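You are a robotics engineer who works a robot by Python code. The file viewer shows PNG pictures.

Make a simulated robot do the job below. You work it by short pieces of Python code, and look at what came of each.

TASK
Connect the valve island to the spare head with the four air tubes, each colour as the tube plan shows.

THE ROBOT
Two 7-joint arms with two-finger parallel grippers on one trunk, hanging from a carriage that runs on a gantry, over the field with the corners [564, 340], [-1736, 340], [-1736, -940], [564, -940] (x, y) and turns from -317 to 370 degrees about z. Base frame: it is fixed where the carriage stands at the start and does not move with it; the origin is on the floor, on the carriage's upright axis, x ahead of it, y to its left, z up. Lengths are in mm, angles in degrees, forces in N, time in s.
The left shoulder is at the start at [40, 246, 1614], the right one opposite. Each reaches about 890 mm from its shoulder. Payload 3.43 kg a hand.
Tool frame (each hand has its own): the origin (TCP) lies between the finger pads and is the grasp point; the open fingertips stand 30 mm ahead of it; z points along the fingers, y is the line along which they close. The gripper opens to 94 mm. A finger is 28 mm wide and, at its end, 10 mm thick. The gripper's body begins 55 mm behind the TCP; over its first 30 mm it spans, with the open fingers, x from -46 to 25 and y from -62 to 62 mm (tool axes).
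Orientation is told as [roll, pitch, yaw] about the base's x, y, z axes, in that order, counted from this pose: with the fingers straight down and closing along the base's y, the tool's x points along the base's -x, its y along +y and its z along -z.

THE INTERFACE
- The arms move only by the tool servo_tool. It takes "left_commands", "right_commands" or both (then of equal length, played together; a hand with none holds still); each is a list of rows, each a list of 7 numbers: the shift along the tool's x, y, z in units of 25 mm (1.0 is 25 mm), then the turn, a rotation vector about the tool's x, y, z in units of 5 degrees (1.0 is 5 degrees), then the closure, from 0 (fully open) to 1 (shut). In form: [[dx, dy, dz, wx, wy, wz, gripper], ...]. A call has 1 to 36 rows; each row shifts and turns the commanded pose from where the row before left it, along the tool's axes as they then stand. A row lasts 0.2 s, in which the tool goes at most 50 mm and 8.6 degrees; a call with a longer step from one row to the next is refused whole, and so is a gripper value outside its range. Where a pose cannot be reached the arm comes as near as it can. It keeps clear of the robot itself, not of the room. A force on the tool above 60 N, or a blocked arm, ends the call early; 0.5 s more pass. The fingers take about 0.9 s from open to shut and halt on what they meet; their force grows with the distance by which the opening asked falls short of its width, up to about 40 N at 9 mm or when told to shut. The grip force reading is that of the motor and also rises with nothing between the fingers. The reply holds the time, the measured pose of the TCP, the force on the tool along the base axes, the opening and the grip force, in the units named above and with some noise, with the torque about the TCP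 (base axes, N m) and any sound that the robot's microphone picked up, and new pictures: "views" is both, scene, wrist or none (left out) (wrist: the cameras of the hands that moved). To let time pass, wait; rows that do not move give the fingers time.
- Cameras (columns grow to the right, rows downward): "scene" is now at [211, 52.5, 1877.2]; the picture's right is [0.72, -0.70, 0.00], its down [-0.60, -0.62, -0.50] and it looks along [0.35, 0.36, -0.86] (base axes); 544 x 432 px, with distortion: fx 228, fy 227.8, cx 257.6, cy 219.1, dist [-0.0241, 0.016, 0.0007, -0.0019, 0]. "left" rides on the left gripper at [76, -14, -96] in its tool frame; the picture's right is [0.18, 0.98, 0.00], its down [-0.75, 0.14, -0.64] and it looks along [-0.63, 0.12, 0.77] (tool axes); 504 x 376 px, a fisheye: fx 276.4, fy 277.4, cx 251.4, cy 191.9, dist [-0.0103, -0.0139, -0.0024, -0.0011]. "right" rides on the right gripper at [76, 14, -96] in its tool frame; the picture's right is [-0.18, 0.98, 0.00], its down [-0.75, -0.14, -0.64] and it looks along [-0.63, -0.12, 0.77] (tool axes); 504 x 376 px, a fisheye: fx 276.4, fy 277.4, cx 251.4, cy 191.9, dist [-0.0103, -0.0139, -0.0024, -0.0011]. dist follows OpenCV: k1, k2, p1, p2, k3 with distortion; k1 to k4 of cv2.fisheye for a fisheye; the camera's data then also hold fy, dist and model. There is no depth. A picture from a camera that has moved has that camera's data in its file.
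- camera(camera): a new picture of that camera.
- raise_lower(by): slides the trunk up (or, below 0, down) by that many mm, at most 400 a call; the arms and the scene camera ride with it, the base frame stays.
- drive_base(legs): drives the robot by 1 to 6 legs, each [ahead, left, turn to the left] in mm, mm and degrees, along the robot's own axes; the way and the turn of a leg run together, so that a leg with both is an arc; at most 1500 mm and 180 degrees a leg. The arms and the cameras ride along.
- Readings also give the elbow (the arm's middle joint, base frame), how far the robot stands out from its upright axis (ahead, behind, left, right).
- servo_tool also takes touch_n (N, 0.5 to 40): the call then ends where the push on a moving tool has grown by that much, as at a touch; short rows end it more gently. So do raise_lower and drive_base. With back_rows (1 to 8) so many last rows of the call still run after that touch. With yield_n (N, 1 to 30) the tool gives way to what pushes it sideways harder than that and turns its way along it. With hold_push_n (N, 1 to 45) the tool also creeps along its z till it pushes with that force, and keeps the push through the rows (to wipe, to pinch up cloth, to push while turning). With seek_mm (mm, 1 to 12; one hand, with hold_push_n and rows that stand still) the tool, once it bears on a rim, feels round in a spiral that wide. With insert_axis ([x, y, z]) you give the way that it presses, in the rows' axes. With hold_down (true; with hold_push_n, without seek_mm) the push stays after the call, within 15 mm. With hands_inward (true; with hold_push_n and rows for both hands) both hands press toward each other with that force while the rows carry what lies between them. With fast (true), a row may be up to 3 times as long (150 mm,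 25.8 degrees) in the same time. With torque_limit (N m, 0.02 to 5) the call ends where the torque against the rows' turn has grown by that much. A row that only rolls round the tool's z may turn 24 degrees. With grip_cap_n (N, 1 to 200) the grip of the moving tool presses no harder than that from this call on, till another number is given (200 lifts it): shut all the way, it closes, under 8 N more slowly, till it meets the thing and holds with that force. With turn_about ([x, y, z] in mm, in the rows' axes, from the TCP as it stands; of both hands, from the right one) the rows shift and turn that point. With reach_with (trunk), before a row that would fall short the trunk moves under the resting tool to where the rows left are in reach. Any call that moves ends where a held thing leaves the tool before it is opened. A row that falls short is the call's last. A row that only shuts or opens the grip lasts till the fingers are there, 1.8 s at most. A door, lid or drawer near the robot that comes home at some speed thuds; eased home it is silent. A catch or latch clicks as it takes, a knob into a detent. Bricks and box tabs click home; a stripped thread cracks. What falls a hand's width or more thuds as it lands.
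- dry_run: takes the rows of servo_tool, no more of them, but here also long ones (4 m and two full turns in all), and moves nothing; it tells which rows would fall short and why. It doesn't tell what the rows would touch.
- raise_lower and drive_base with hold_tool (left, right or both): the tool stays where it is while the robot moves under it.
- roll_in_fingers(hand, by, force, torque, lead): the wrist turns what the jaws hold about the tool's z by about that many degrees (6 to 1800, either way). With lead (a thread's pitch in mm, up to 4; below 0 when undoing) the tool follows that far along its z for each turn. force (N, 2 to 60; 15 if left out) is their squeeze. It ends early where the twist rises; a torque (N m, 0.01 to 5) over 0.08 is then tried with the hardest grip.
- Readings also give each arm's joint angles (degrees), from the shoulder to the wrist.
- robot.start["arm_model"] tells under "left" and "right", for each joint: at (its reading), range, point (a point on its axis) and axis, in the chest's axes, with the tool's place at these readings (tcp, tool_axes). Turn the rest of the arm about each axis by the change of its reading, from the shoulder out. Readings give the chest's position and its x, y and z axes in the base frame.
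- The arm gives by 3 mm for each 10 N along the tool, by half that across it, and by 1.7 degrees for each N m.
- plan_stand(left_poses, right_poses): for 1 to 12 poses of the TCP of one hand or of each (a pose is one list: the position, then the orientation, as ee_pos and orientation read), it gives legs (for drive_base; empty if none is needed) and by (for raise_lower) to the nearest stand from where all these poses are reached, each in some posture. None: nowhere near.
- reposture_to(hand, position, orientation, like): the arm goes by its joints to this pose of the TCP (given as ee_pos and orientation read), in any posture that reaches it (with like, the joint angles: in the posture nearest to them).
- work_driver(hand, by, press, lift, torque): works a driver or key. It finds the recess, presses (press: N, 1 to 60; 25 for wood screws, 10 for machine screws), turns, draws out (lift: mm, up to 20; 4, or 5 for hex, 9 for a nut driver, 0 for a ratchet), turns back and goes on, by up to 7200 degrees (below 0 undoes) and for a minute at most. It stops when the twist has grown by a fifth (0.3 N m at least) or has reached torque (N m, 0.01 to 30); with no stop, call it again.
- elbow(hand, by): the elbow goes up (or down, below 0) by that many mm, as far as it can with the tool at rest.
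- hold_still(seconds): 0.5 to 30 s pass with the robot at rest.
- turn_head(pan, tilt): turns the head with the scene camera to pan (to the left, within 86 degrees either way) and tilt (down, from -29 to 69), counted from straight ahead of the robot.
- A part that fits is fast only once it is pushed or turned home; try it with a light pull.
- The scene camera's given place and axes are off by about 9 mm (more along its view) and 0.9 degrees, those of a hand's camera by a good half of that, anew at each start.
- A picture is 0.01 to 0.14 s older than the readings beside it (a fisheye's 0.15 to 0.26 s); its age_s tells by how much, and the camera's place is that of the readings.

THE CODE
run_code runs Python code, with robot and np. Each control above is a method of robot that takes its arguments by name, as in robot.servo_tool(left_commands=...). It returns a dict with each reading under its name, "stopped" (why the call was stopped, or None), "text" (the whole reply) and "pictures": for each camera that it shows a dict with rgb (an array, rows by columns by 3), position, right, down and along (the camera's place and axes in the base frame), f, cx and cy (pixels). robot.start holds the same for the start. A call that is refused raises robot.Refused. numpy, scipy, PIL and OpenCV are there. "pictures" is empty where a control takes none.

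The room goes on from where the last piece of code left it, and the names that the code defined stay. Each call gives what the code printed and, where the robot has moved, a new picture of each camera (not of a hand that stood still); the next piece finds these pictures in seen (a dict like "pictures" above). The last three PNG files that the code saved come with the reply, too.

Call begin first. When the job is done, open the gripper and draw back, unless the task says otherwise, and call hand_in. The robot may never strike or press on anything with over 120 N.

Request:
begin()

```text
The code runs in /workdir/runs/start0.
time_s: 0.0
left_ee_pos: [200.9, 249.2, 1189.9]
left_orientation: [0.1, 0.0, -0.1]
left_wrist_force: [0.2, -0.8, 0.2]
left_wrist_torque: [0.01, -0.01, -0.01]
left_gripper_width: 93.9
left_finger_force: 0.0
left_joint angles: [-41.1, 2.6, -1.3, 142.9, 5.3, -101.8, -2.5]
left_elbow: [-159.8, 260.7, 1339.1]
right_ee_pos: [550.3, 49.0, 1235.3]
right_orientation: [0.0, 0.0, 0.0]
right_wrist_force: [0.5, -0.4, 0.6]
right_wrist_torque: [-0.01, 0.02, 0.02]
right_gripper_width: 94.0
right_finger_force: 0.0
right_joint angles: [35.5, -17.1, -31.2, 65.1, 22.4, -104.7, 13.1]
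right_elbow: [246.1, -132.7, 1369.5]
trunk travel left (down, up): [-767.0, 14.0]
robot x, y, heading: [1.1, -0.4, 0.1]
stands out: [597.0, 226.0, 312.0, 318.0]
chest position: [0.9, -0.5, 1613.8]
chest axes: [[1.0, 0.0, 0.0], [0.0, 1.0, 0.0], [0.0, 0.0, 1.0]]
head pan, tilt: [45.8, 59.9]
at 0 s; pictures: scene, right, left
```

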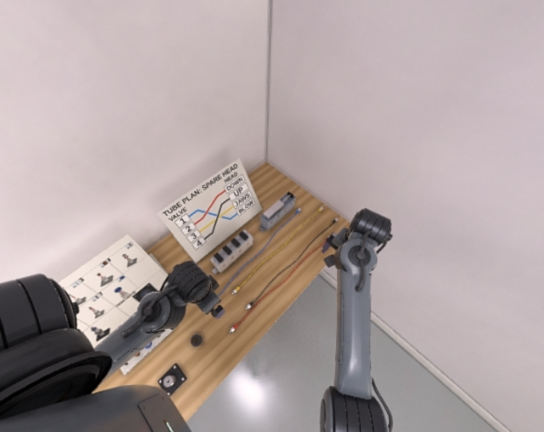

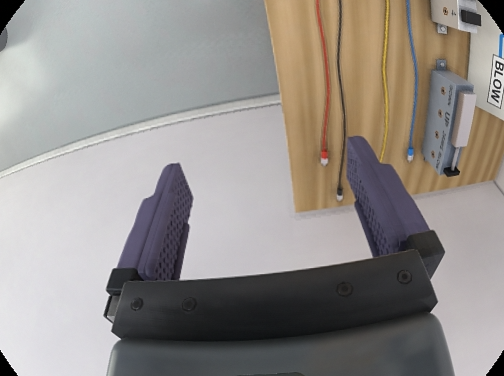

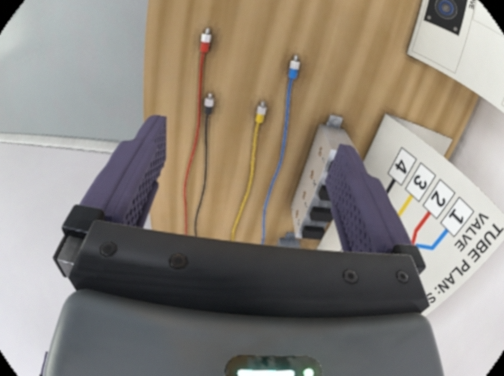

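```python
import cv2, json, time
from PIL import Image
print(robot.start.keys())
for k,v in robot.start.items():
    if k not in ('pictures','text'): print(k, v)
for k,p in robot.start['pictures'].items():
    print(k, {a:b for a,b in p.items() if a!='rgb'})
def save(p, name, box=None, s=3):
    im = p['rgb'] if isinstance(p,dict) else p
    if box is not None:
        im = im[box[1]:box[3], box[0]:box[2]]
    im = cv2.resize(im, None, fx=s, fy=s, interpolation=cv2.INTER_CUBIC)
    Image.fromarray(im).save(name)
save(robot.start['pictures']['scene'],'a.png',(140,140,380,360),5)
```

```text
dict_keys(['stopped', 'text', 'time_s', 'left_ee_pos', 'left_orientation', 'left_wrist_force', 'left_wrist_torque', 'left_gripper_width', 'left_finger_force', 'left_joint angles', 'left_elbow', 'right_ee_pos', 'right_orientation', 'right_wrist_force', 'right_wrist_torque', 'right_gripper_width', 'right_finger_force', 'right_joint angles', 'right_elbow', 'trunk travel left (down, up)', 'robot x, y, heading', 'stands out', 'chest position', 'chest axes', 'head pan, tilt', 'pictures', 'arm_model'])
stopped None
time_s 0.0
left_ee_pos [200.9, 249.2, 1189.9]
left_orientation [0.1, 0.0, -0.1]
left_wrist_force [0.2, -0.8, 0.2]
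left_wrist_torque [0.01, -0.01, -0.01]
left_gripper_width 93.9
left_finger_force 0.0
left_joint angles [-41.1, 2.6, -1.3, 142.9, 5.3, -101.8, -2.5]
left_elbow [-159.8, 260.7, 1339.1]
right_ee_pos [550.3, 49.0, 1235.3]
right_orientation [0.0, 0.0, 0.0]
right_wrist_force [0.5, -0.4, 0.6]
right_wrist_torque [-0.01, 0.02, 0.02]
right_gripper_width 94.0
right_finger_force 0.0
right_joint angles [35.5, -17.1, -31.2, 65.1, 22.4, -104.7, 13.1]
right_elbow [246.1, -132.7, 1369.5]
trunk travel left (down, up) [-767.0, 14.0]
robot x, y, heading [1.1, -0.4, 0.1]
stands out [597.0, 226.0, 312.0, 318.0]
chest position [0.9, -0.5, 1613.8]
chest axes [[1.0, 0.0, 0.0], [0.0, 1.0, 0.0], [0.0, 0.0, 1.0]]
head pan, tilt [45.8, 59.9]
arm_model {'left': {'at': [-41.09, 2.6, -1.33, 142.93, 5.31, -101.83, -2.49], 'range': [[-66.0, 170.0], [-23.0, 147.0], [-147.0, 147.0], [2.0, 144.0], [-84.0, 84.0], [-115.0, 115.0], [-172.0, 172.0]], 'point': [[40.0, 173.2, 0.0], [40.0, 246.2, 0.0], [-26.7, 250.8, -76.5], [-158.9, 260.8, -275.6], [124.2, 246.9, -248.5], [200.6, 250.2, -232.4], [200.6, 250.2, -287.4]], 'axis': [[0.0, -1.0, 0.0], [0.7537, 0.0, -0.6573], [0.6566, -0.0454, 0.7529], [-0.0473, -0.9987, -0.019], [-0.2048, -0.0089, 0.9788], [0.0434, -0.9991, 0.0], [-0.0001, 0.0, 1.0]], 'slides': [False, False, False, False, False, False, False], 'tcp': [200.6, 250.2, -422.4], 'tool_axes': [[-1.0, 0.0001, -0.0001], [0.0001, 1.0, 0.0], [0.0001, 0.0, -1.0]]}, 'right': {'at': [35.54, -17.1, -31.25, 65.05, 22.4, -104.73, 13.09], 'range': [[-66.0, 170.0], [-23.0, 147.0], [-147.0, 147.0], [2.0, 144.0], [-84.0, 84.0], [-115.0, 115.0], [-172.0, 172.0]], 'point': [[40.0, -173.2, 0.0], [40.0, -246.2, 0.0], [96.5, -216.3, -79.0], [247.2, -131.1, -244.1], [477.1, 33.1, -207.7], [550.7, 50.2, -187.9], [550.7, 50.2,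 -242.9]], 'axis': [[0.0, -1.0, 0.0], [-0.8137, 0.0, -0.5813], [0.5556, 0.294, -0.7777], [0.5682, -0.8172, 0.097], [0.2478, 0.0575, -0.9671], [0.2264, -0.974, 0.0001], [0.0001, -0.0001, -1.0]], 'slides': [False, False, False, False, False, False, False], 'tcp': [550.7, 50.2, -377.9], 'tool_axes': [[-1.0, 0.0001, -0.0001], [0.0001, 1.0, -0.0001], [0.0001, -0.0001, -1.0]]}}
scene {'position': array([ 211. ,   52.5, 1877.2]), 'right': array([ 0.7174, -0.6967,  0.    ]), 'down': array([-0.6027, -0.6205, -0.5017]), 'along': array([ 0.3495,  0.3599, -0.865 ]), 'f': 228.0, 'cx': 257.6, 'cy': 219.1, 'fy': 227.8, 'dist': array([-0.0241,  0.016 ,  0.0007, -0.0019,  0.    ]), 'model': 'radial', 'age_s': 0.016}
right {'position': array([ 474.8,   64.4, 1332.3]), 'right': array([ 0.1835,  0.983 , -0.0016]), 'down': array([ 0.7548, -0.1399,  0.6409]), 'along': array([ 0.6298, -0.1189, -0.7676]), 'f': 276.4, 'cx': 251.4, 'cy': 191.9, 'fy': 277.4, 'dist': array([-0.0103, -0.0139, -0.0024, -0.0011]), 'model': 'fisheye', 'age_s': 0.204}
left {'position': array([ 124.9,  236.6, 1287.1]), 'right': array([-1.836e-01,  9.830e-01, -9.000e-04]), 'down': array([0.754 , 0.1414, 0.6415]), 'along': array([ 0.6308,  0.1172, -0.7671]), 'f': 276.4, 'cx': 251.4, 'cy': 191.9, 'fy': 277.4, 'dist': array([-0.0103, -0.0139, -0.0024, -0.0011]), 'model': 'fisheye', 'age_s': 0.183}
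at 0 s; pictures: a.png
```

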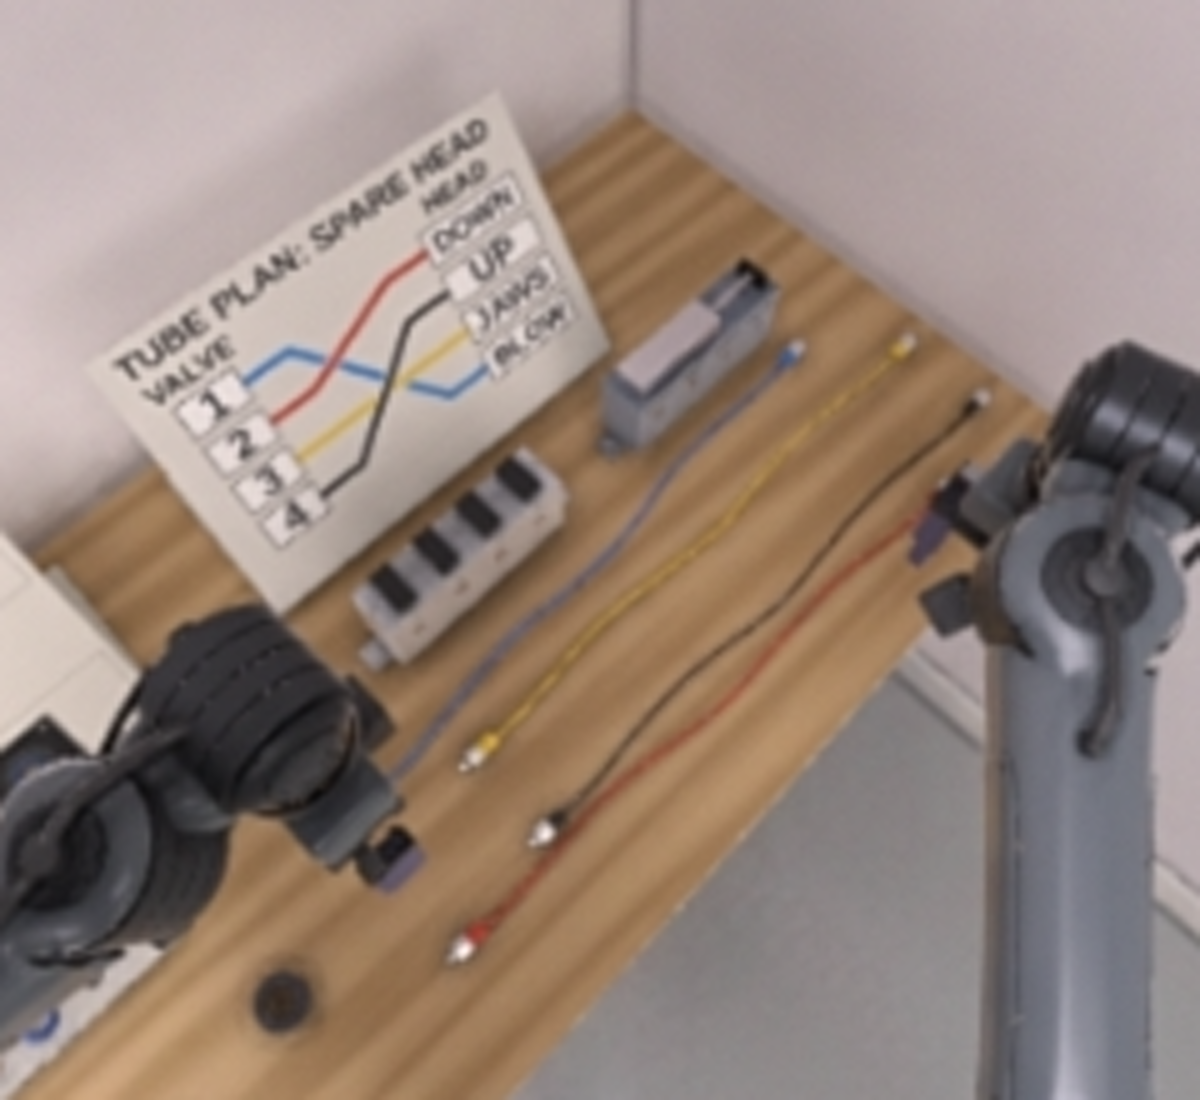

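```python
from scipy.spatial.transform import Rotation as Rot
def camR(p):
    R=np.array([p['right'],p['down'],p['along']],float).T
    u,s,vt=np.linalg.svd(R); return u@vt
def Kof(p): return np.array([[p['f'],0,p['cx']],[0,p['fy'],p['cy']],[0,0,1.]])
def ray(p,uv):
    pts=np.array(uv,float).reshape(1,1,2)
    if p['model']=='fisheye': n=cv2.fisheye.undistortPoints(pts,Kof(p),np.array(p['dist'],float))
    else: n=cv2.undistortPoints(pts,Kof(p),np.array(p['dist'],float))
    d=np.array([n[0,0,0],n[0,0,1],1.]); d=camR(p)@d
    return np.array(p['position'],float), d/np.linalg.norm(d)
def proj(p,X):
    X=np.atleast_2d(np.array(X,float)); c=(X-p['position'])@camR(p)
    if p['model']=='fisheye':
        r=np.hypot(c[:,0],c[:,1]); th=np.arctan2(r,c[:,2]); k=p['dist']
        td=th*(1+k[0]*th**2+k[1]*th**4+k[2]*th**6+k[3]*th**8)
        s=td/np.maximum(r,1e-9)
        return np.stack([p['f']*c[:,0]*s+p['cx'],p['fy']*c[:,1]*s+p['cy']],1)
    return cv2.projectPoints(c.reshape(-1,1,3),np.zeros(3),np.zeros(3),Kof(p),np.array(p['dist'],float))[0].reshape(-1,2)
def tri(obs):
    A=np.zeros((3,3));b=np.zeros(3);rs=[]
    for p,uv in obs:
        o,d=ray(p,uv);M=np.eye(3)-np.outer(d,d);A+=M;b+=M@o;rs.append((o,M))
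    X=np.linalg.solve(A,b)
    return X,[round(float(np.linalg.norm(M@(X-o))),1) for o,M in rs]
def onplane(p,uv,val,ax=2):
    o,d=ray(p,uv); return o+d*(val-o[ax])/d[ax]
P0=robot.start['pictures']
sc=lambda x,y:(140+(x+.5)/5-.5,140+(y+.5)/5-.5)
print(tri([(P0['scene'],sc(462,948)),(P0['left'],(206,37))]))
print(tri([(P0['scene'],sc(543,830)),(P0['left'],(209,102))]))
print(tri([(P0['scene'],sc(473,757)),(P0['left'],(262,110))]))
print(tri([(P0['scene'],sc(795,350)),(P0['right'],(410,156))]))
print(tri([(P0['scene'],sc(980,398)),(P0['right'],(339,195))]))
save(P0['right'],'a.png',(280,0,504,230),5)
save(P0['left'],'b.png',(150,0,504,330),3)
save(P0['scene'],'c.png',(40,220,280,432),4)
```

```text
(array([190.91144687, 179.04490962, 861.72340162]), [1.6, 1.6])
(array([297.96258446, 198.5458056 , 865.58310368]), [0.1, 0.1])
(array([295.37026326, 284.84518008, 869.63043181]), [0.8, 0.8])
(array([825.41815224, 367.44238947, 853.56875106]), [3.0, 3.0])
(array([924.35126291, 195.54349293, 842.21648876]), [1.0, 1.0])
at 0 s; pictures: a.png, b.png, c.png
```

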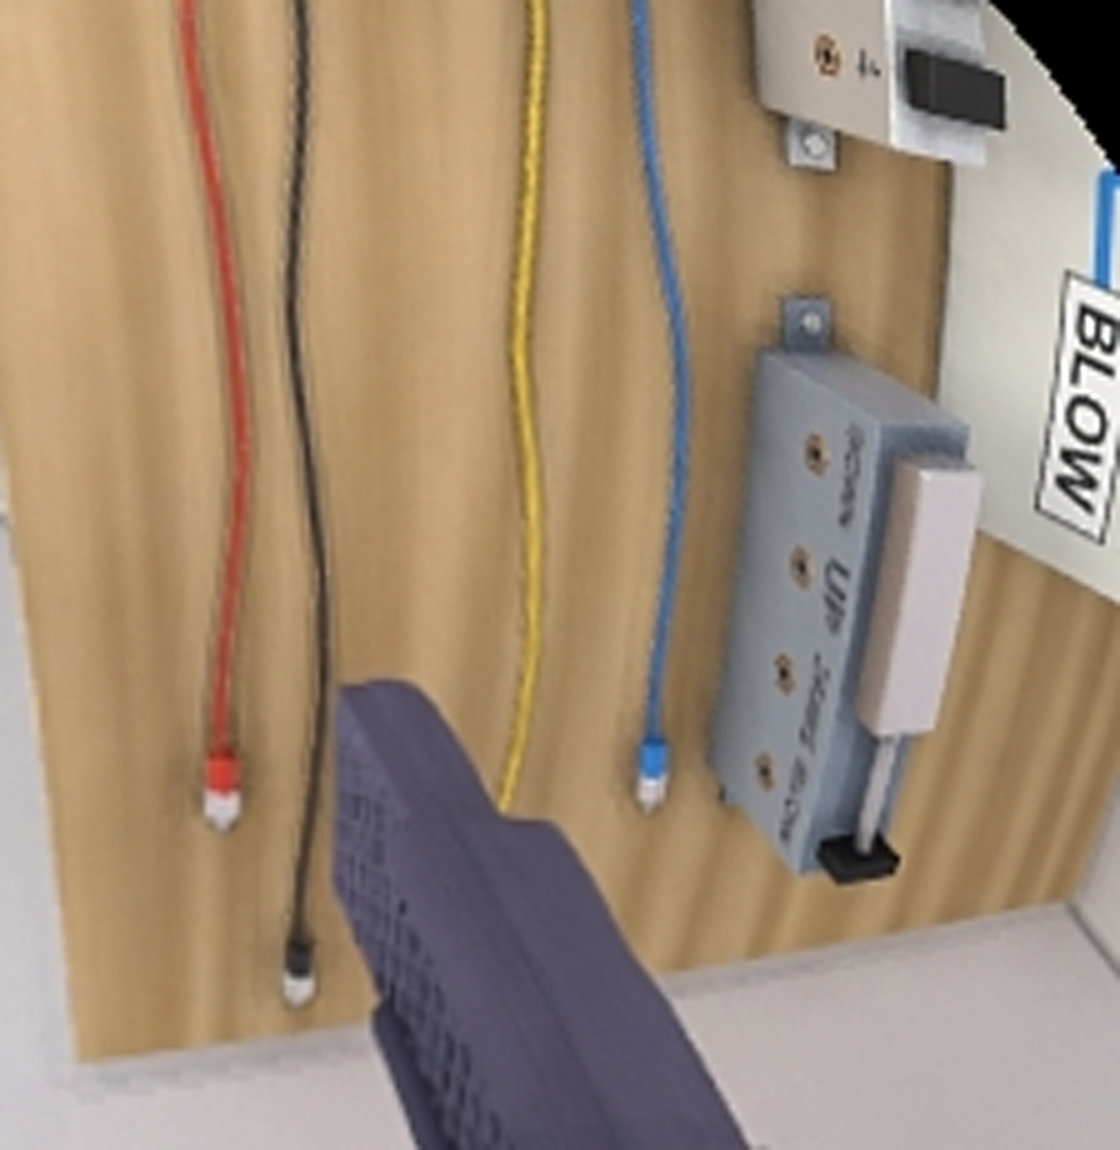

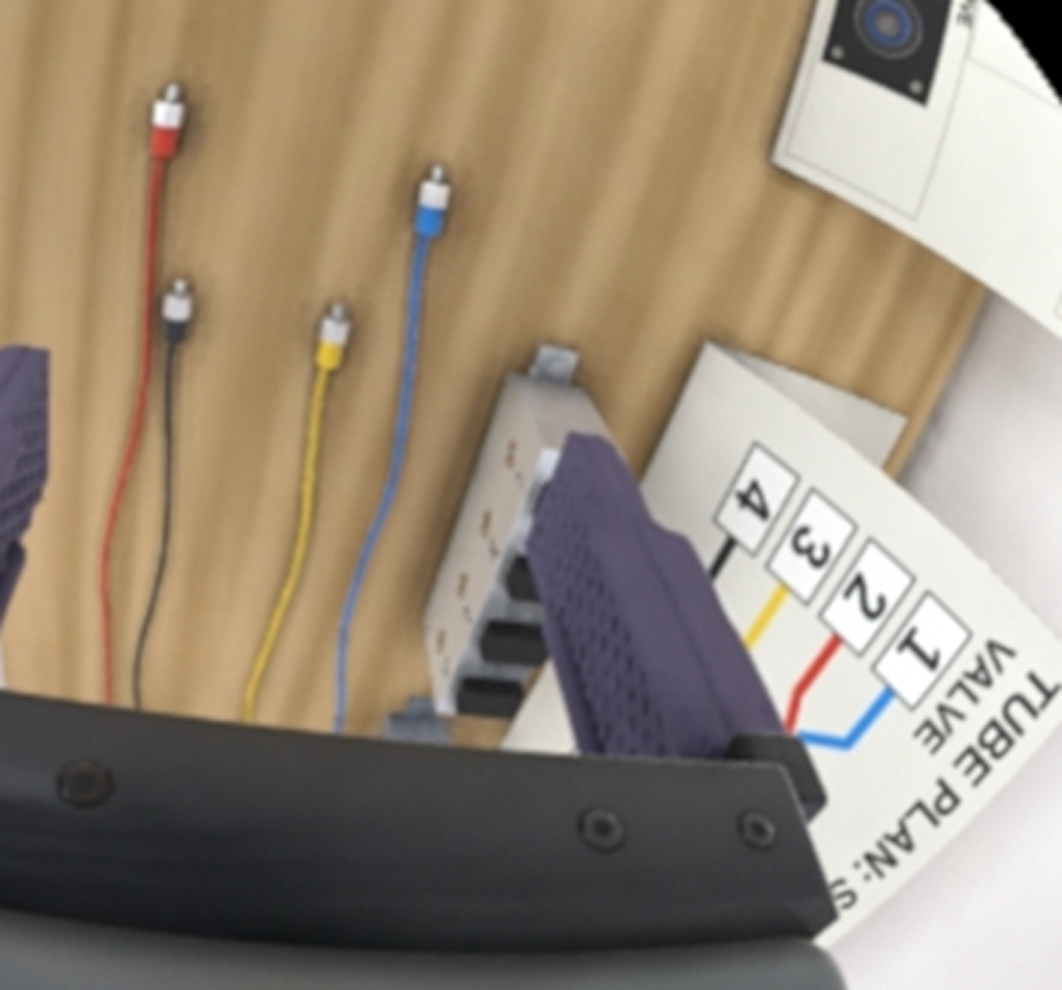

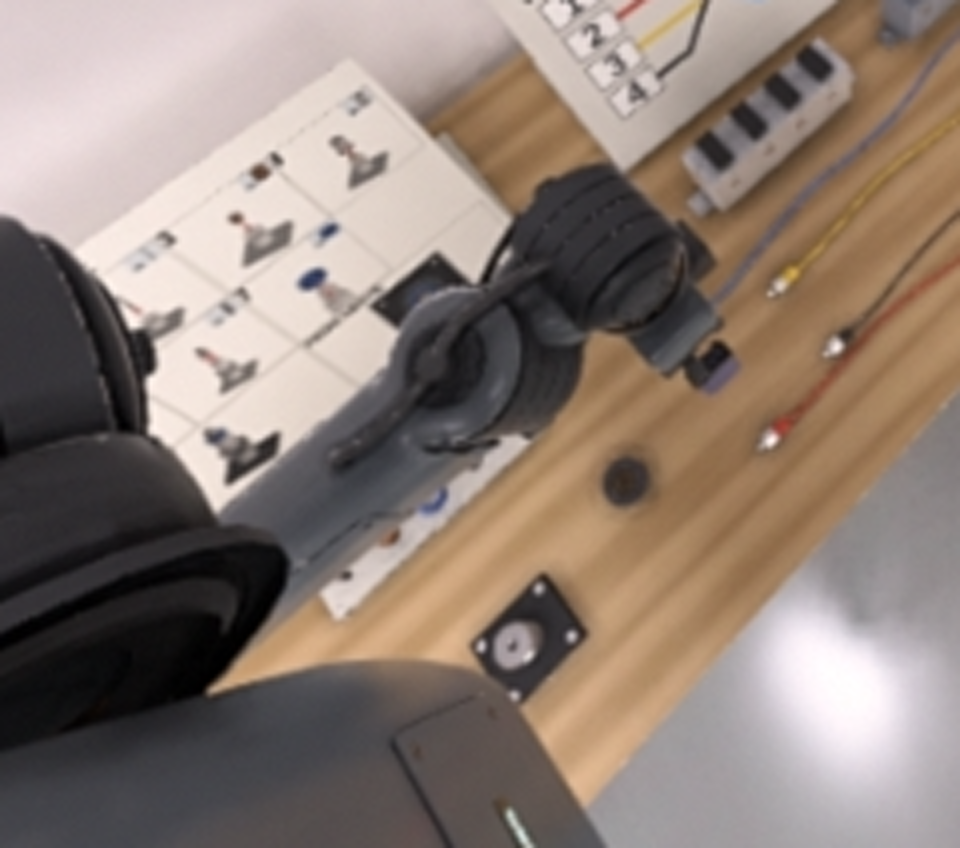

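```python
np.set_printoptions(precision=1,suppress=True)
S=P0['scene']
for n,(x,y) in dict(corner=(635,112),front_r=(1050,410),front_m=(540,1080),islandL=(400,662),islandR=(560,530),headL=(620,450),headR=(770,335),planL=(280,612),planR=(608,350),knob=(283,1000),back=(30,560)).items():
    print(n,onplane(S,sc(x,y),855))
rr=lambda x,y:(280+(x+.5)/5-.5,(y+.5)/5-.5)
for n,(x,y) in dict(tabcorner=(78,1060),tabback=(1068,902),headL=(757,350),headR=(712,765),islandR=(757,95),red=(222,800),black=(298,985),blue=(651,785)).items():
    print(n,onplane(P0['right'],rr(x,y),855))
print(tri([(S,sc(497,92)),(P0['left'],(504,230))]))
```

```text
corner [943.2 727.7 855. ]
front_r [955.6 135.1 855. ]
front_m [171.9  66.8 855. ]
islandL [304.6 398.1 855. ]
islandR [499.4 391.3 855. ]
headL [603.  412.7 855. ]
headR [816.5 398.9 855. ]
planL [254.5 513.2 855. ]
planR [678.4 506.4 855. ]
knob [ 62.6 249.7 855. ]
back [113.  722.7 855. ]
tabcorner [946.5  83.3 855. ]
tabback [953.8 718.5 855. ]
headL [622.8 396.8 855. ]
headR [822.4 399.3 855. ]
islandR [515.7 396.  855. ]
red [807.5 156.9 855. ]
black [918.4 192.  855. ]
blue [829.4 365.9 855. ]
(array([ 395.9,  521.1, 1237.8]), [182.0, 182.0])
at 0 s; pictures: none, as the robot has not moved
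```

```python
ims=[]
for pan,tilt in [(86,45),(-60,45),(0,35)]:
    r=robot.turn_head(pan=pan,tilt=tilt)
    ims.append(r['pictures']['scene'])
save(ims[0],'a.png',s=2);save(ims[1],'b.png',s=2);save(ims[2],'c.png',s=2)
print(r['text'])
```

```text
time_s: 5.9
left_ee_pos: [200.9, 249.2, 1189.9]
left_orientation: [0.1, 0.0, -0.1]
left_wrist_force: [0.1, 0.2, 0.3]
left_wrist_torque: [0.02, 0.01, -0.01]
left_gripper_width: 93.9
left_finger_force: 0.2
left_joint angles: [-41.1, 2.6, -1.3, 142.9, 5.3, -101.8, -2.5]
left_elbow: [-159.8, 260.7, 1339.1]
right_ee_pos: [550.3, 49.0, 1235.3]
right_orientation: [0.0, 0.0, 0.0]
right_wrist_force: [-0.5, 0.6, -0.3]
right_wrist_torque: [0.0, -0.02, 0.0]
right_gripper_width: 94.0
right_finger_force: 0.1
right_joint angles: [35.5, -17.1, -31.2, 65.1, 22.4, -104.7, 13.1]
right_elbow: [246.1, -132.7, 1369.5]
trunk travel left (down, up): [-767.0, 14.0]
robot x, y, heading: [1.1, -0.4, 0.1]
stands out: [597.0, 226.0, 312.0, 318.0]
chest position: [0.9, -0.5, 1613.8]
chest axes: [[1.0, 0.0, 0.0], [0.0, 1.0, 0.0], [0.0, 0.0, 1.0]]
head pan, tilt: [-0.1, 34.9]
at 6 s; pictures: scene, a.png, b.png, c.png
```

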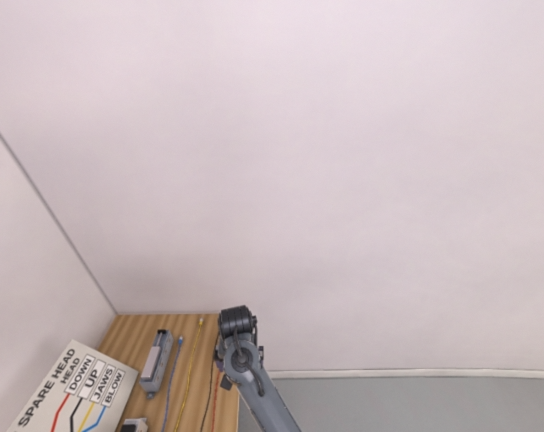

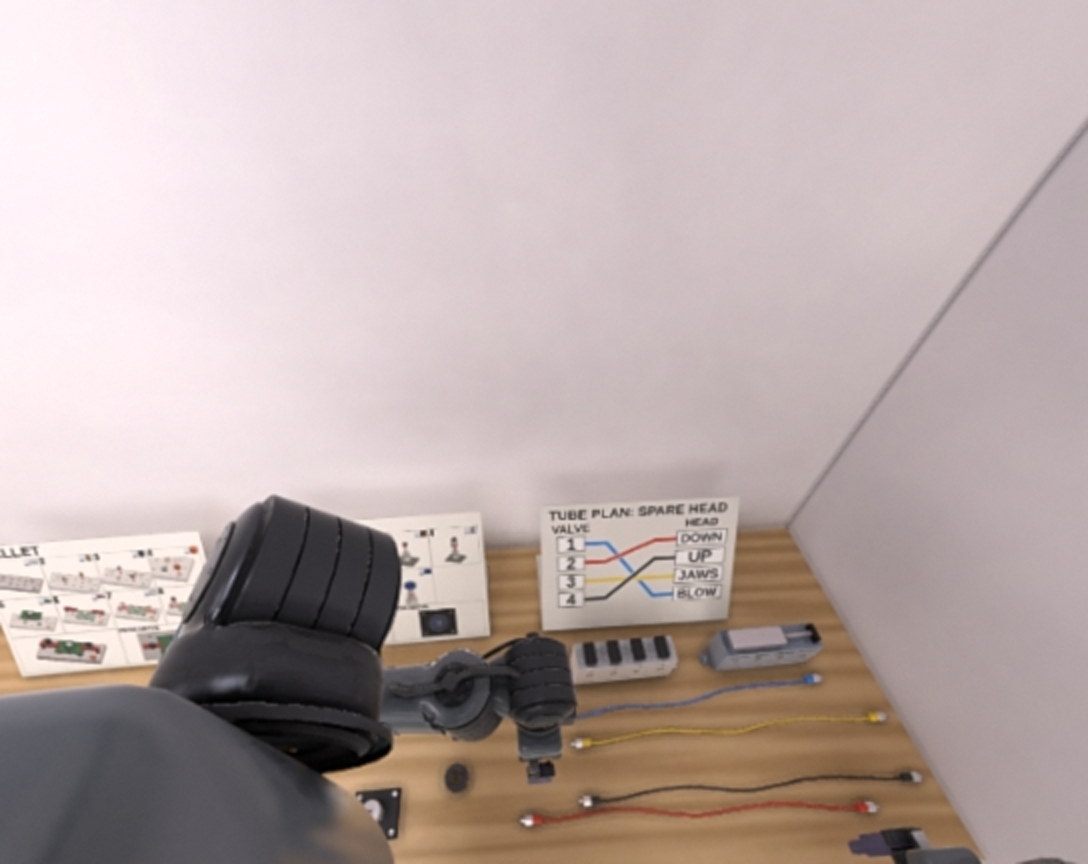

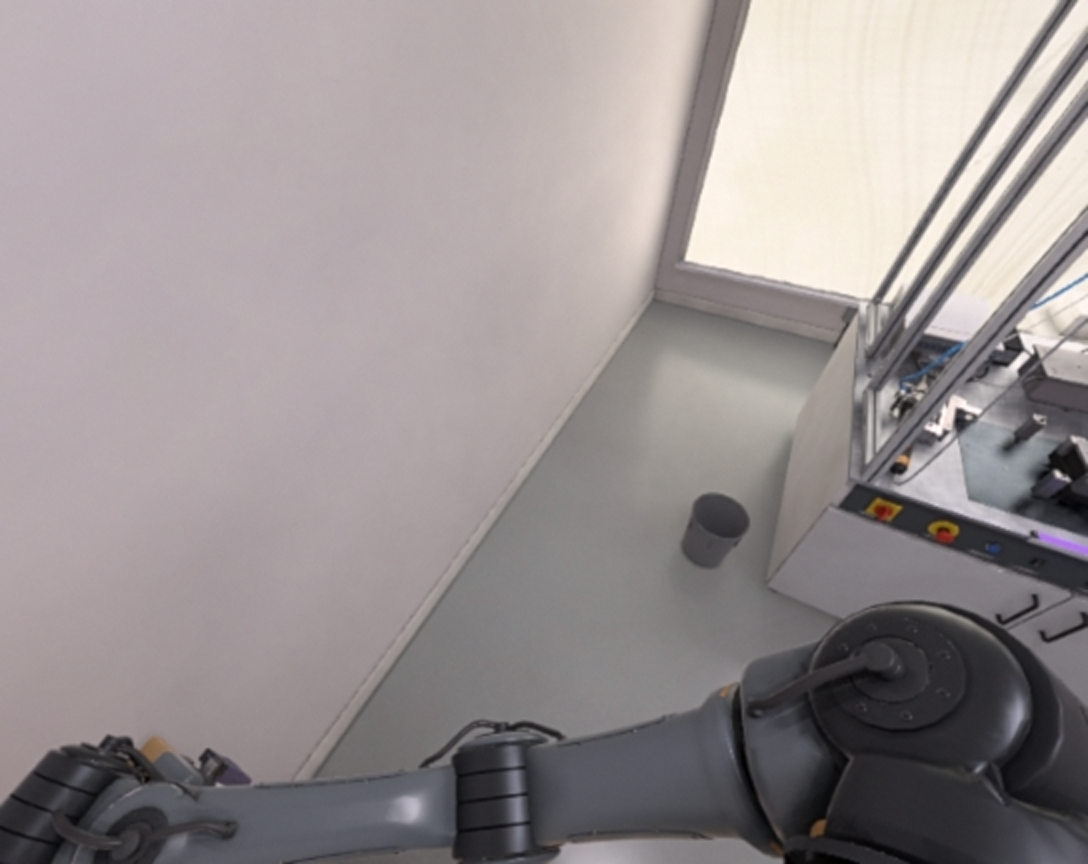

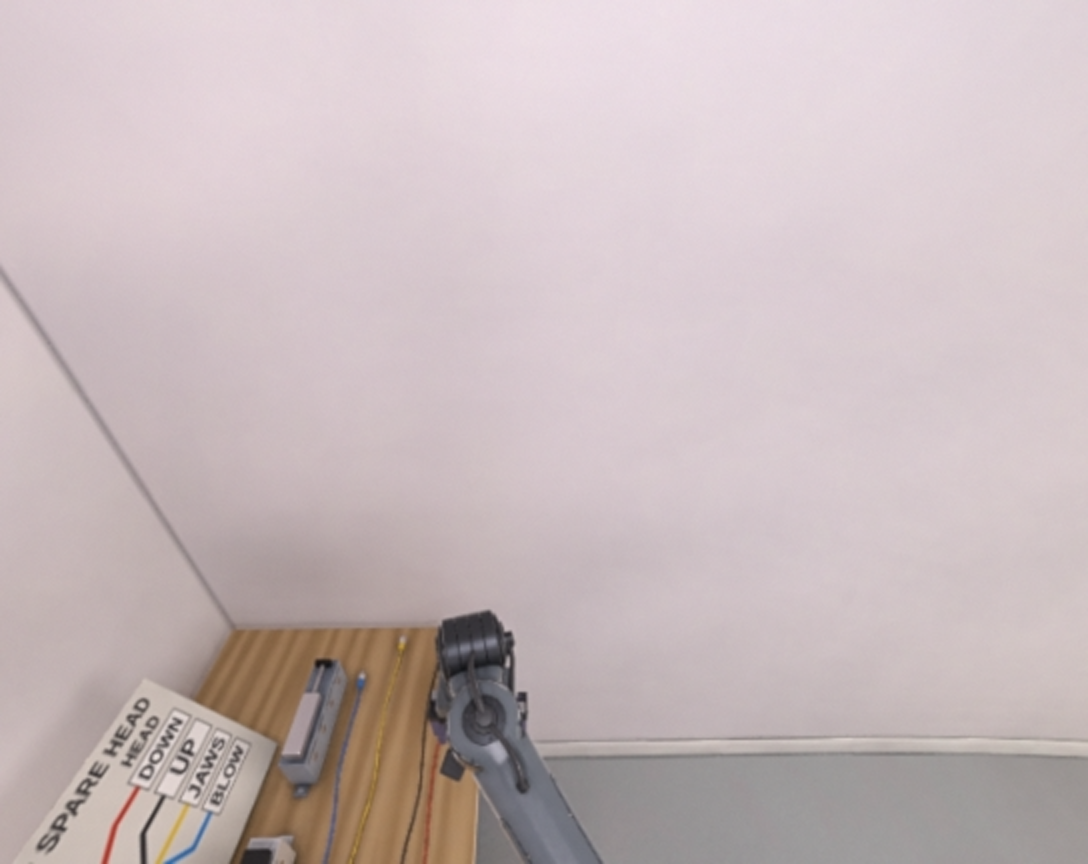

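```python
R0=np.diag([-1.,1,-1])
def Rof(o): return Rot.from_euler('xyz',o,degrees=True).as_matrix()@R0
def Oof(R): return Rot.from_matrix(R@R0.T).as_euler('xyz',degrees=True)
ST={}
GR={'left':0.,'right':0.}
def upd(r):
    ST.update({k:v for k,v in r.items() if k not in('pictures',)}); return r
def pose(h): return np.array(ST[h+'_ee_pos'],float),Rof(ST[h+'_orientation'])
def brief(h=None):
    for k in ([h] if h else ['left','right']):
        print(k,ST[k+'_ee_pos'],ST[k+'_orientation'],'F',ST[k+'_wrist_force'],'T',ST[k+'_wrist_torque'],'w',ST[k+'_gripper_width'],ST[k+'_finger_force'],'el',ST[k+'_elbow'],'q',ST[k+'_joint angles'])
    if ST.get('stopped'): print('STOPPED',ST['stopped'])
def mkrows(p,R,p1,R1,g,step=25,ang=6,n=None):
    p1=np.array(p1,float); rv=Rot.from_matrix(R.T@R1).as_rotvec()
    if n is None: n=int(max(1,np.ceil(np.linalg.norm(p1-p)/step),np.ceil(np.degrees(np.linalg.norm(rv))/ang)))
    rows=[];Rc=R.copy();dR=Rot.from_rotvec(rv/n).as_matrix()
    for i in range(n):
        d=Rc.T@(p1-p)/n
        rows.append([*map(float,d/25),*map(float,np.degrees(rv/n)/5),float(g)]);Rc=Rc@dR
    return rows
def path(h,wps,g=None,step=25,ang=6):
    p,R=pose(h);g=GR[h] if g is None else g;rows=[]
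    for p1,o in wps:
        R1=R if o is None else (Rof(o) if np.ndim(o)==1 else o)
        p1=p if p1 is None else np.array(p1,float)
        rows+=mkrows(p,R,p1,R1,g,step,ang);p,R=p1,R1
    return rows
def run(h,rows,views=None,**kw):
    for i in range(0,len(rows),36):
        a={h+'_commands':rows[i:i+36]}
        if views and i+36>=len(rows): a['views']=views
        r=upd(robot.servo_tool(**a,**kw))
        GR[h]=rows[i:i+36][-1][6]
        if r['stopped']: print('stopped:',r['stopped']);break
    return r
def move(h,p=None,o=None,g=None,step=25,ang=6,views=None,**kw):
    return run(h,path(h,[(p,o)],g,step,ang),views,**kw)
def dry(h,wps):
    r=robot.dry_run(**{h+'_commands':path(h,wps,step=50,ang=8.5)[:36]});print(r['text'])
r=upd(robot.drive_base(legs=[[0,-200,0],[0,0,90],[0,-380,0]]))
print(r['text'])
r=upd(robot.turn_head(pan=-20,tilt=62))
save(r['pictures']['scene'],'a.png',s=2)
```

```text
time_s: 13.3
left_ee_pos: [132.4, 1.8, 1192.0]
left_orientation: [0.1, 0.0, 88.6]
left_wrist_force: [-0.1, 0.2, -1.0]
left_wrist_torque: [0.0, 0.0, 0.01]
left_gripper_width: 93.9
left_finger_force: 0.1
left_joint angles: [-41.1, 2.6, -1.3, 142.9, 5.3, -101.8, -2.5]
left_elbow: [111.4, -357.7, 1336.0]
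right_ee_pos: [341.0, 346.2, 1235.7]
right_orientation: [0.0, 0.0, 88.7]
right_wrist_force: [0.5, -0.2, 0.1]
right_wrist_torque: [0.0, -0.03, 0.01]
right_gripper_width: 94.0
right_finger_force: 0.0
right_joint angles: [35.5, -17.1, -31.2, 65.1, 22.4, -104.7, 13.1]
right_elbow: [513.5, 39.5, 1368.1]
trunk travel left (down, up): [-767.0, 14.0]
robot x, y, heading: [378.0, -206.3, 88.7]
stands out: [597.0, 226.0, 312.0, 318.0]
chest position: [377.1, -204.9, 1612.2]
chest axes: [[0.0236, 0.9997, 0.0], [-0.9997, 0.0236, 0.0001], [0.0001, 0.0, 1.0]]
head pan, tilt: [-0.1, 34.9]
at 15 s; pictures: scene, right, left, a.png
```

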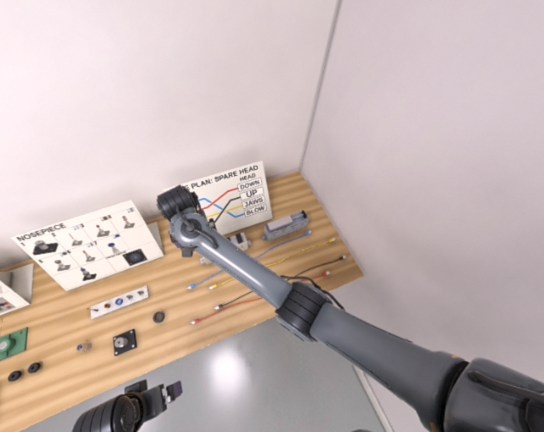

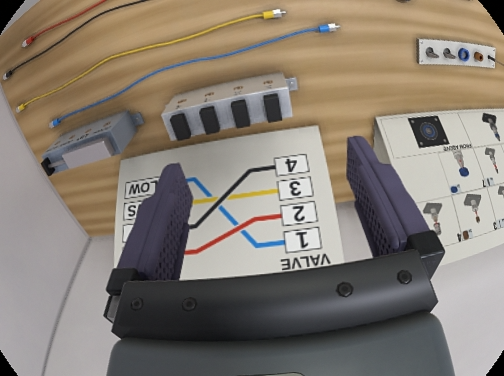

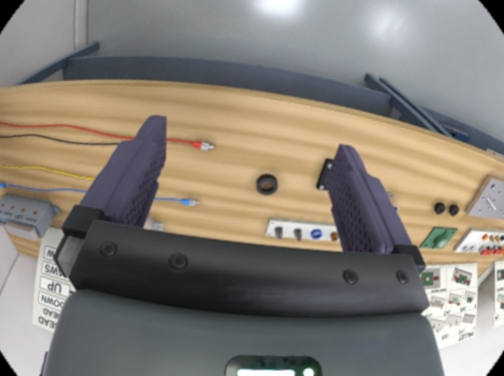

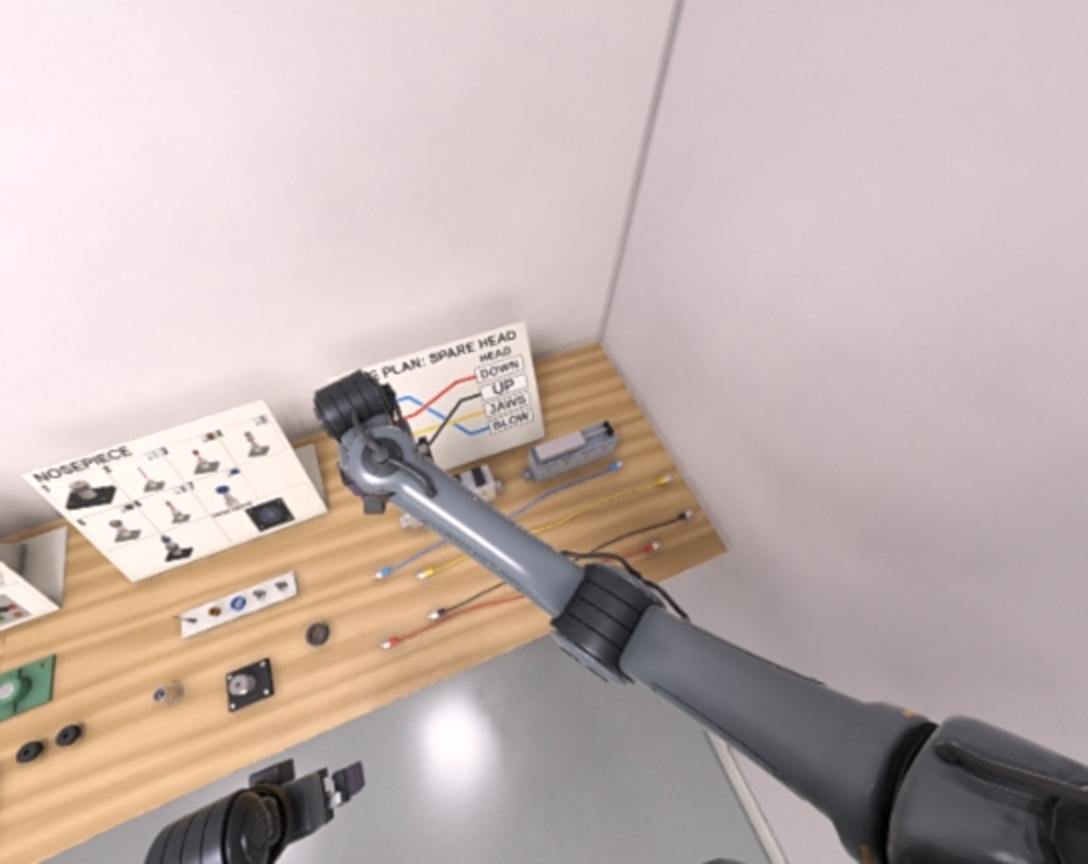

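```python
r=move('right',[640,200,1270],[0,0,90],step=35)
r=move('left',[250,150,1250],[0,0,90],step=35)
r=upd(robot.raise_lower(by=-200))
brief();print(ST['chest position'],ST['stands out'])
r=move('right',[720,280,1040],[0,0,90],step=35)
r=move('left',[400,280,1040],[0,0,90],step=35)
brief()
```

```text
left [135.1, 5.5, 992.4] [0.0, 0.0, 88.6] F [-0.1, -0.4, 0.5] T [-0.02, -0.01, 0.0] w 93.9 0.1 el [113.9, -354.3, 1134.3] q [-40.3, 3.1, -1.9, 142.8, 5.1, -102.5, -1.5]
right [390.0, 320.9, 1043.1] [0.0, 0.0, 88.7] F [-0.2, 1.6, -0.2] T [-0.03, 0.02, -0.01] w 94.0 0.1 el [554.8, 12.7, 1137.2] q [28.7, -10.9, -29.4, 80.0, 15.0, -110.7, 16.8]
[378.4, -205.4, 1413.5] [575.0, 222.0, 314.0, 313.0]
left [135.2, 5.9, 991.9] [0.0, 0.0, 88.7] F [0.0, 0.1, 0.3] T [-0.02, 0.02, 0.0] w 93.9 0.2 el [111.7, -350.1, 1132.8] q [-40.0, 3.2, -2.0, 142.8, 5.0, -102.7, -1.3]
right [458.9, 311.7, 1040.0] [-0.1, 0.1, 89.1] F [0.0, -0.3, 0.2] T [0.0, 0.02, 0.03] w 94.0 0.0 el [566.3, -13.6, 1118.0] q [22.3, -9.2, -16.9, 89.1, -4.8, -113.1, 23.0]
at 21 s; pictures: scene, right, left
```

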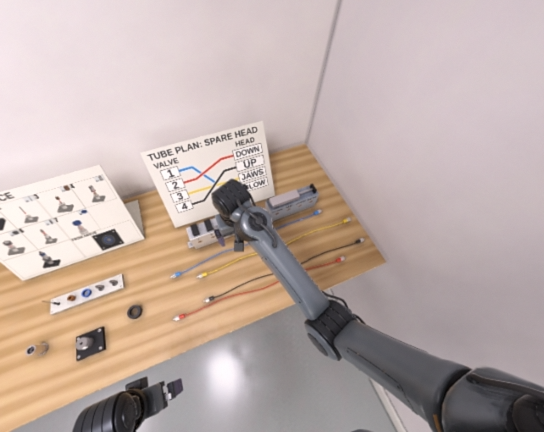

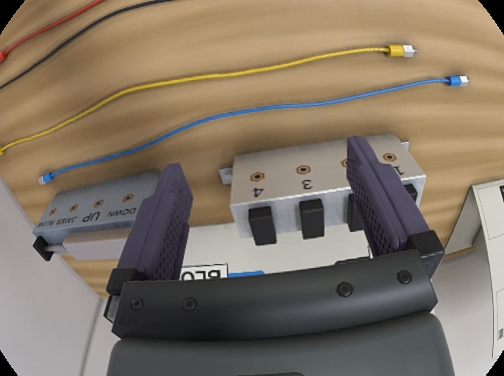

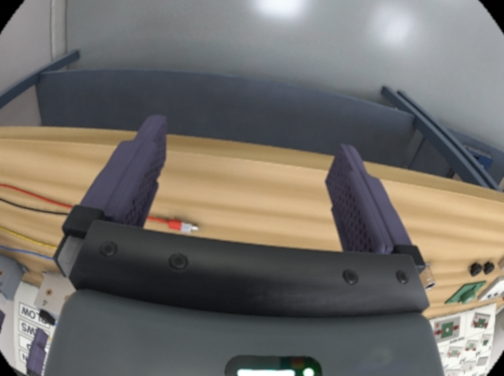

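```python
print(r['text']); print(r.keys())
dry('right',[([720,280,1040],[0,0,90])])
dry('left',[([400,280,1040],[0,0,90])])
```

```text
time_s: 21.2
left_ee_pos: [135.2, 5.9, 991.9]
left_orientation: [0.0, 0.0, 88.7]
left_wrist_force: [0.0, 0.1, 0.3]
left_wrist_torque: [-0.02, 0.02, 0.0]
left_gripper_width: 93.9
left_finger_force: 0.2
left_joint angles: [-40.0, 3.2, -2.0, 142.8, 5.0, -102.7, -1.3]
left_elbow: [111.7, -350.1, 1132.8]
left hand out of reach, approached as far as the arm can: row 1 (row 1: the arm would meet the robot's body; short by 33.0 mm and 0.0 degrees)
right_ee_pos: [458.9, 311.7, 1040.0]
right_orientation: [-0.1, 0.1, 89.1]
right_wrist_force: [0.0, -0.3, 0.2]
right_wrist_torque: [0.0, 0.02, 0.03]
right_gripper_width: 94.0
right_finger_force: 0.0
right_joint angles: [22.3, -9.2, -16.9, 89.1, -4.8, -113.1, 23.0]
right_elbow: [566.3, -13.6, 1118.0]
left joints allow a turn about the tool's z of: [0.0, -180.0]
trunk travel left (down, up): [-567.0, 214.0]
robot x, y, heading: [378.4, -205.6, 88.8]
stands out: [569.0, 221.0, 315.0, 312.0]
chest position: [379.0, -205.3, 1413.4]
chest axes: [[0.0236, 0.9997, 0.0001], [-0.9997, 0.0236, 0.0], [0.0, -0.0001, 1.0]]
head pan, tilt: [-20.0, 61.9]
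dict_keys(['stopped', 'text', 'time_s', 'left_ee_pos', 'left_orientation', 'left_wrist_force', 'left_wrist_torque', 'left_gripper_width', 'left_finger_force', 'left_joint angles', 'left_elbow', 'left hand out of reach, approached as far as the arm can', 'right_ee_pos', 'right_orientation', 'right_wrist_force', 'right_wrist_torque', 'right_gripper_width', 'right_finger_force', 'right_joint angles', 'right_elbow', "left joints allow a turn about the tool's z of", 'trunk travel left (down, up)', 'robot x, y, heading', 'stands out', 'chest position', 'chest axes', 'head pan, tilt', 'pictures'])
right hand would fall short: row 1, 2, 3, 4, 5, 6 (row 1: the arm would meet the robot's body; short by 22.0 mm and 0.0 degrees; another posture of the arm reaches the last pose; with reach_with the robot looks for a place from which the rows are in reach)
left hand would fall short: row 1, 2, 3, 4, 5, 6, 7, 8 (row 1: the arm would meet the robot's body; short by 48.0 mm and 0.0 degrees; the last pose is in reach with the trunk moved by -300.0 mm; with reach_with the robot looks for a place from which the rows are in reach)
at 21 s; pictures: scene
```

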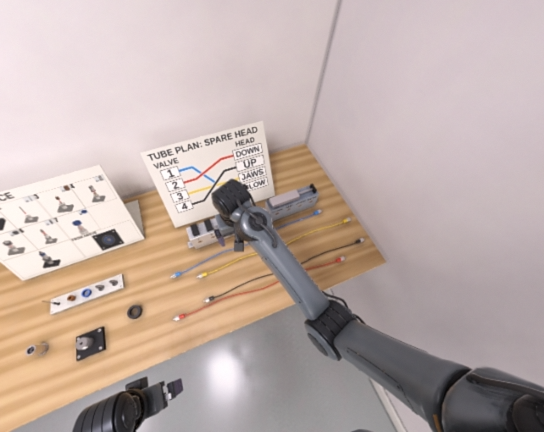

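```python
from scipy.optimize import least_squares
AM=robot.start['arm_model']
def fk(h,q,world=True):
    m=AM[h];R=np.eye(3);t=np.zeros(3);pts=[]
    for i in range(7):
        a=np.array(m['axis'][i]);pt=np.array(m['point'][i])
        pts.append(R@pt+t)
        Ri=Rot.from_rotvec(a/np.linalg.norm(a)*np.radians(q[i]-m['at'][i])).as_matrix()
        t=R@(pt-Ri@pt)+t;R=R@Ri
    p=R@np.array(m['tcp'])+t;Rt=R@np.array(m['tool_axes']).T;pts=np.array(pts)
    if world:
        C=np.array(ST['chest axes']).T;c=np.array(ST['chest position'])
        return C@p+c,C@Rt,pts@C.T+c
    return p,Rt,pts
for h in('left','right'):
    p,R,pts=fk(h,ST[h+'_joint angles']);print(p,Oof(R),pts[3],ST[h+'_ee_pos'],ST[h+'_elbow'])
def ik(h,p,o,q2=None,q0=None):
    R=Rof(o);rg=np.array(AM[h]['range'])
    q0=np.array([10,25,0,90,0,-70,0.]) if q0 is None else np.array(q0,float)
    def f(q):
        a,b,_=fk(h,q)
        e=np.r_[a-p,Rot.from_matrix(b.T@R).as_rotvec()*300,(q-q0)*0.002]
        return np.r_[e,(q[1]-q2)*.3] if q2 is not None else e
    s=least_squares(f,np.clip(q0,rg[:,0]+3,rg[:,1]-3),bounds=(rg[:,0]+2,rg[:,1]-2))
    a,b,pts=fk(h,s.x);return s.x,round(float(np.linalg.norm(a-p)),1),pts[3]
for h,p,o in [('right',[720,280,1000],[0,0,90]),('right',[795,370,930],[0,0,90]),('right',[645,370,930],[0,0,90]),('right',[820,160,890],[0,0,0]),('right',[330,370,930],[0,0,90]),('right',[200,180,890],[0,0,180]),('left',[200,180,890],[0,0,180]),('left',[330,370,930],[0,0,90]),('left',[480,370,930],[0,0,90])]:
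    for q2 in(10,30): print(h,p,o,*ik(h,np.array(p),o,q2))
def run(h,rows,views=None,**kw):
    for i in range(0,len(rows),36):
        a={h+'_commands':rows[i:i+36]}
        if views and i+36>=len(rows): a['views']=views
        r=upd(robot.servo_tool(**a,**kw))
        GR[h]=rows[i:i+36][-1][6]
        known=('time_s','left_','right_','trunk travel','robot x','stands out','chest','head pan','left joints allow','right joints allow')
        for l in r['text'].split('\n'):
            if l and not l.startswith(known): print('  >>',l)
        if any('out of reach' in k for k in r): raise RuntimeError('fell short')
        if r['stopped']:
            if not kw: raise RuntimeError('stopped: '+str(r['stopped']))
            break
    return r
```

```text
[136.4   5.7 993.2] [ 0.1 -0.1 88.6] [ 111.5 -352.5 1134.2] [135.2, 5.9, 991.9] [111.7, -350.1, 1132.8]
[ 459.   311.6 1039.6] [-0.1 -0.1 89.2] [ 566.6  -15.6 1116.7] [458.9, 311.7, 1040.0] [566.3, -13.6, 1118.0]
right [720, 280, 1000] [0, 0, 90] [  14.    10.    -1.7   95.5   28.2 -111.8  -28.5] 0.0 [ 686.5  -61.3 1097.1]
right [720, 280, 1000] [0, 0, 90] [  15.1   13.2   -6.9   94.3   39.7 -113.   -35.3] 0.4 [ 702.6  -56.8 1102.2]
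right [795, 370, 930] [0, 0, 90] [ 31.5  10.   16.4  58.  -22.3 -90.9   1.7] 0.0 [ 698.2   26.3 1145.9]
right [795, 370, 930] [0, 0, 90] [ 55.8  29.9 -45.4  32.4 -75.2 -35.7  74.6] 0.0 [ 782.2   89.5 1260.3]
right [645, 370, 930] [0, 0, 90] [ 40.   10.   -4.3  47.6 -76.5 -79.3  71.8] 0.0 [ 688.1   66.1 1177.5]
right [645, 370, 930] [0, 0, 90] [ 68.4  25.1 -90.1  51.4 -70.4  -9.3 113.4] 0.1 [ 748.3  123.8 1295.8]
right [820, 160, 890] [0, 0, 0] [   2.    10.     8.5   89.6   72.  -100.1    8. ] 0.0 [ 690.3 -130.  1081.8]
right [820, 160, 890] [0, 0, 0] [   3.3   12.8    4.7   87.2   82.  -102.5    1.2] 0.5 [ 704.6 -122.7 1085.9]
right [330, 370, 930] [0, 0, 90] [ 49.5 -17.9 -25.7  26.8 -36.2 -75.2  63.8] 0.5 [ 515.5   91.9 1228. ]
right [330, 370, 930] [0, 0, 90] [ 49.5 -17.8 -25.8  26.9 -36.7 -75.2  64.2] 0.8 [ 516.    91.9 1227.8]
right [200, 180, 890] [0, 0, 180] [ 21.9 -21.  -46.1  56.3 -25.7 -85.3 -16.1] 3.4 [ 486.9  -32.6 1135.5]
right [200, 180, 890] [0, 0, 180] [ 21.9 -21.  -46.1  56.3 -25.7 -85.3 -16.1] 3.4 [ 486.9  -32.6 1135.5]
left [200, 180, 890] [0, 0, 180] [   1.1   10.   -30.8   98.2   66.4 -100.    56.4] 0.0 [  91.7 -125.2 1077.6]
left [200, 180, 890] [0, 0, 180] [   5.7   12.9  -37.6   95.2   82.  -103.8   47. ] 0.5 [  78.3 -100.2 1083. ]
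left [330, 370, 930] [0, 0, 90] [ 66.7   1.  -84.9  36.4 -73.3 -17.2 123.2] 0.3 [ 166.7  152.4 1281.5]
left [330, 370, 930] [0, 0, 90] [ 66.8   1.3 -85.6  37.2 -73.1 -16.7 123.9] 0.9 [ 164.7  152.8 1282.1]
left [480, 370, 930] [0, 0, 90] [ 50.2 -21.  -25.1  23.8 -26.6 -74.6  58.9] 5.2 [ 273.7   94.7 1235.8]
left [480, 370, 930] [0, 0, 90] [ 50.2 -21.  -25.1  23.8 -26.6 -74.6  58.9] 5.2 [ 273.7   94.7 1235.8]
at 21 s; pictures: none, as the robot has not moved
```

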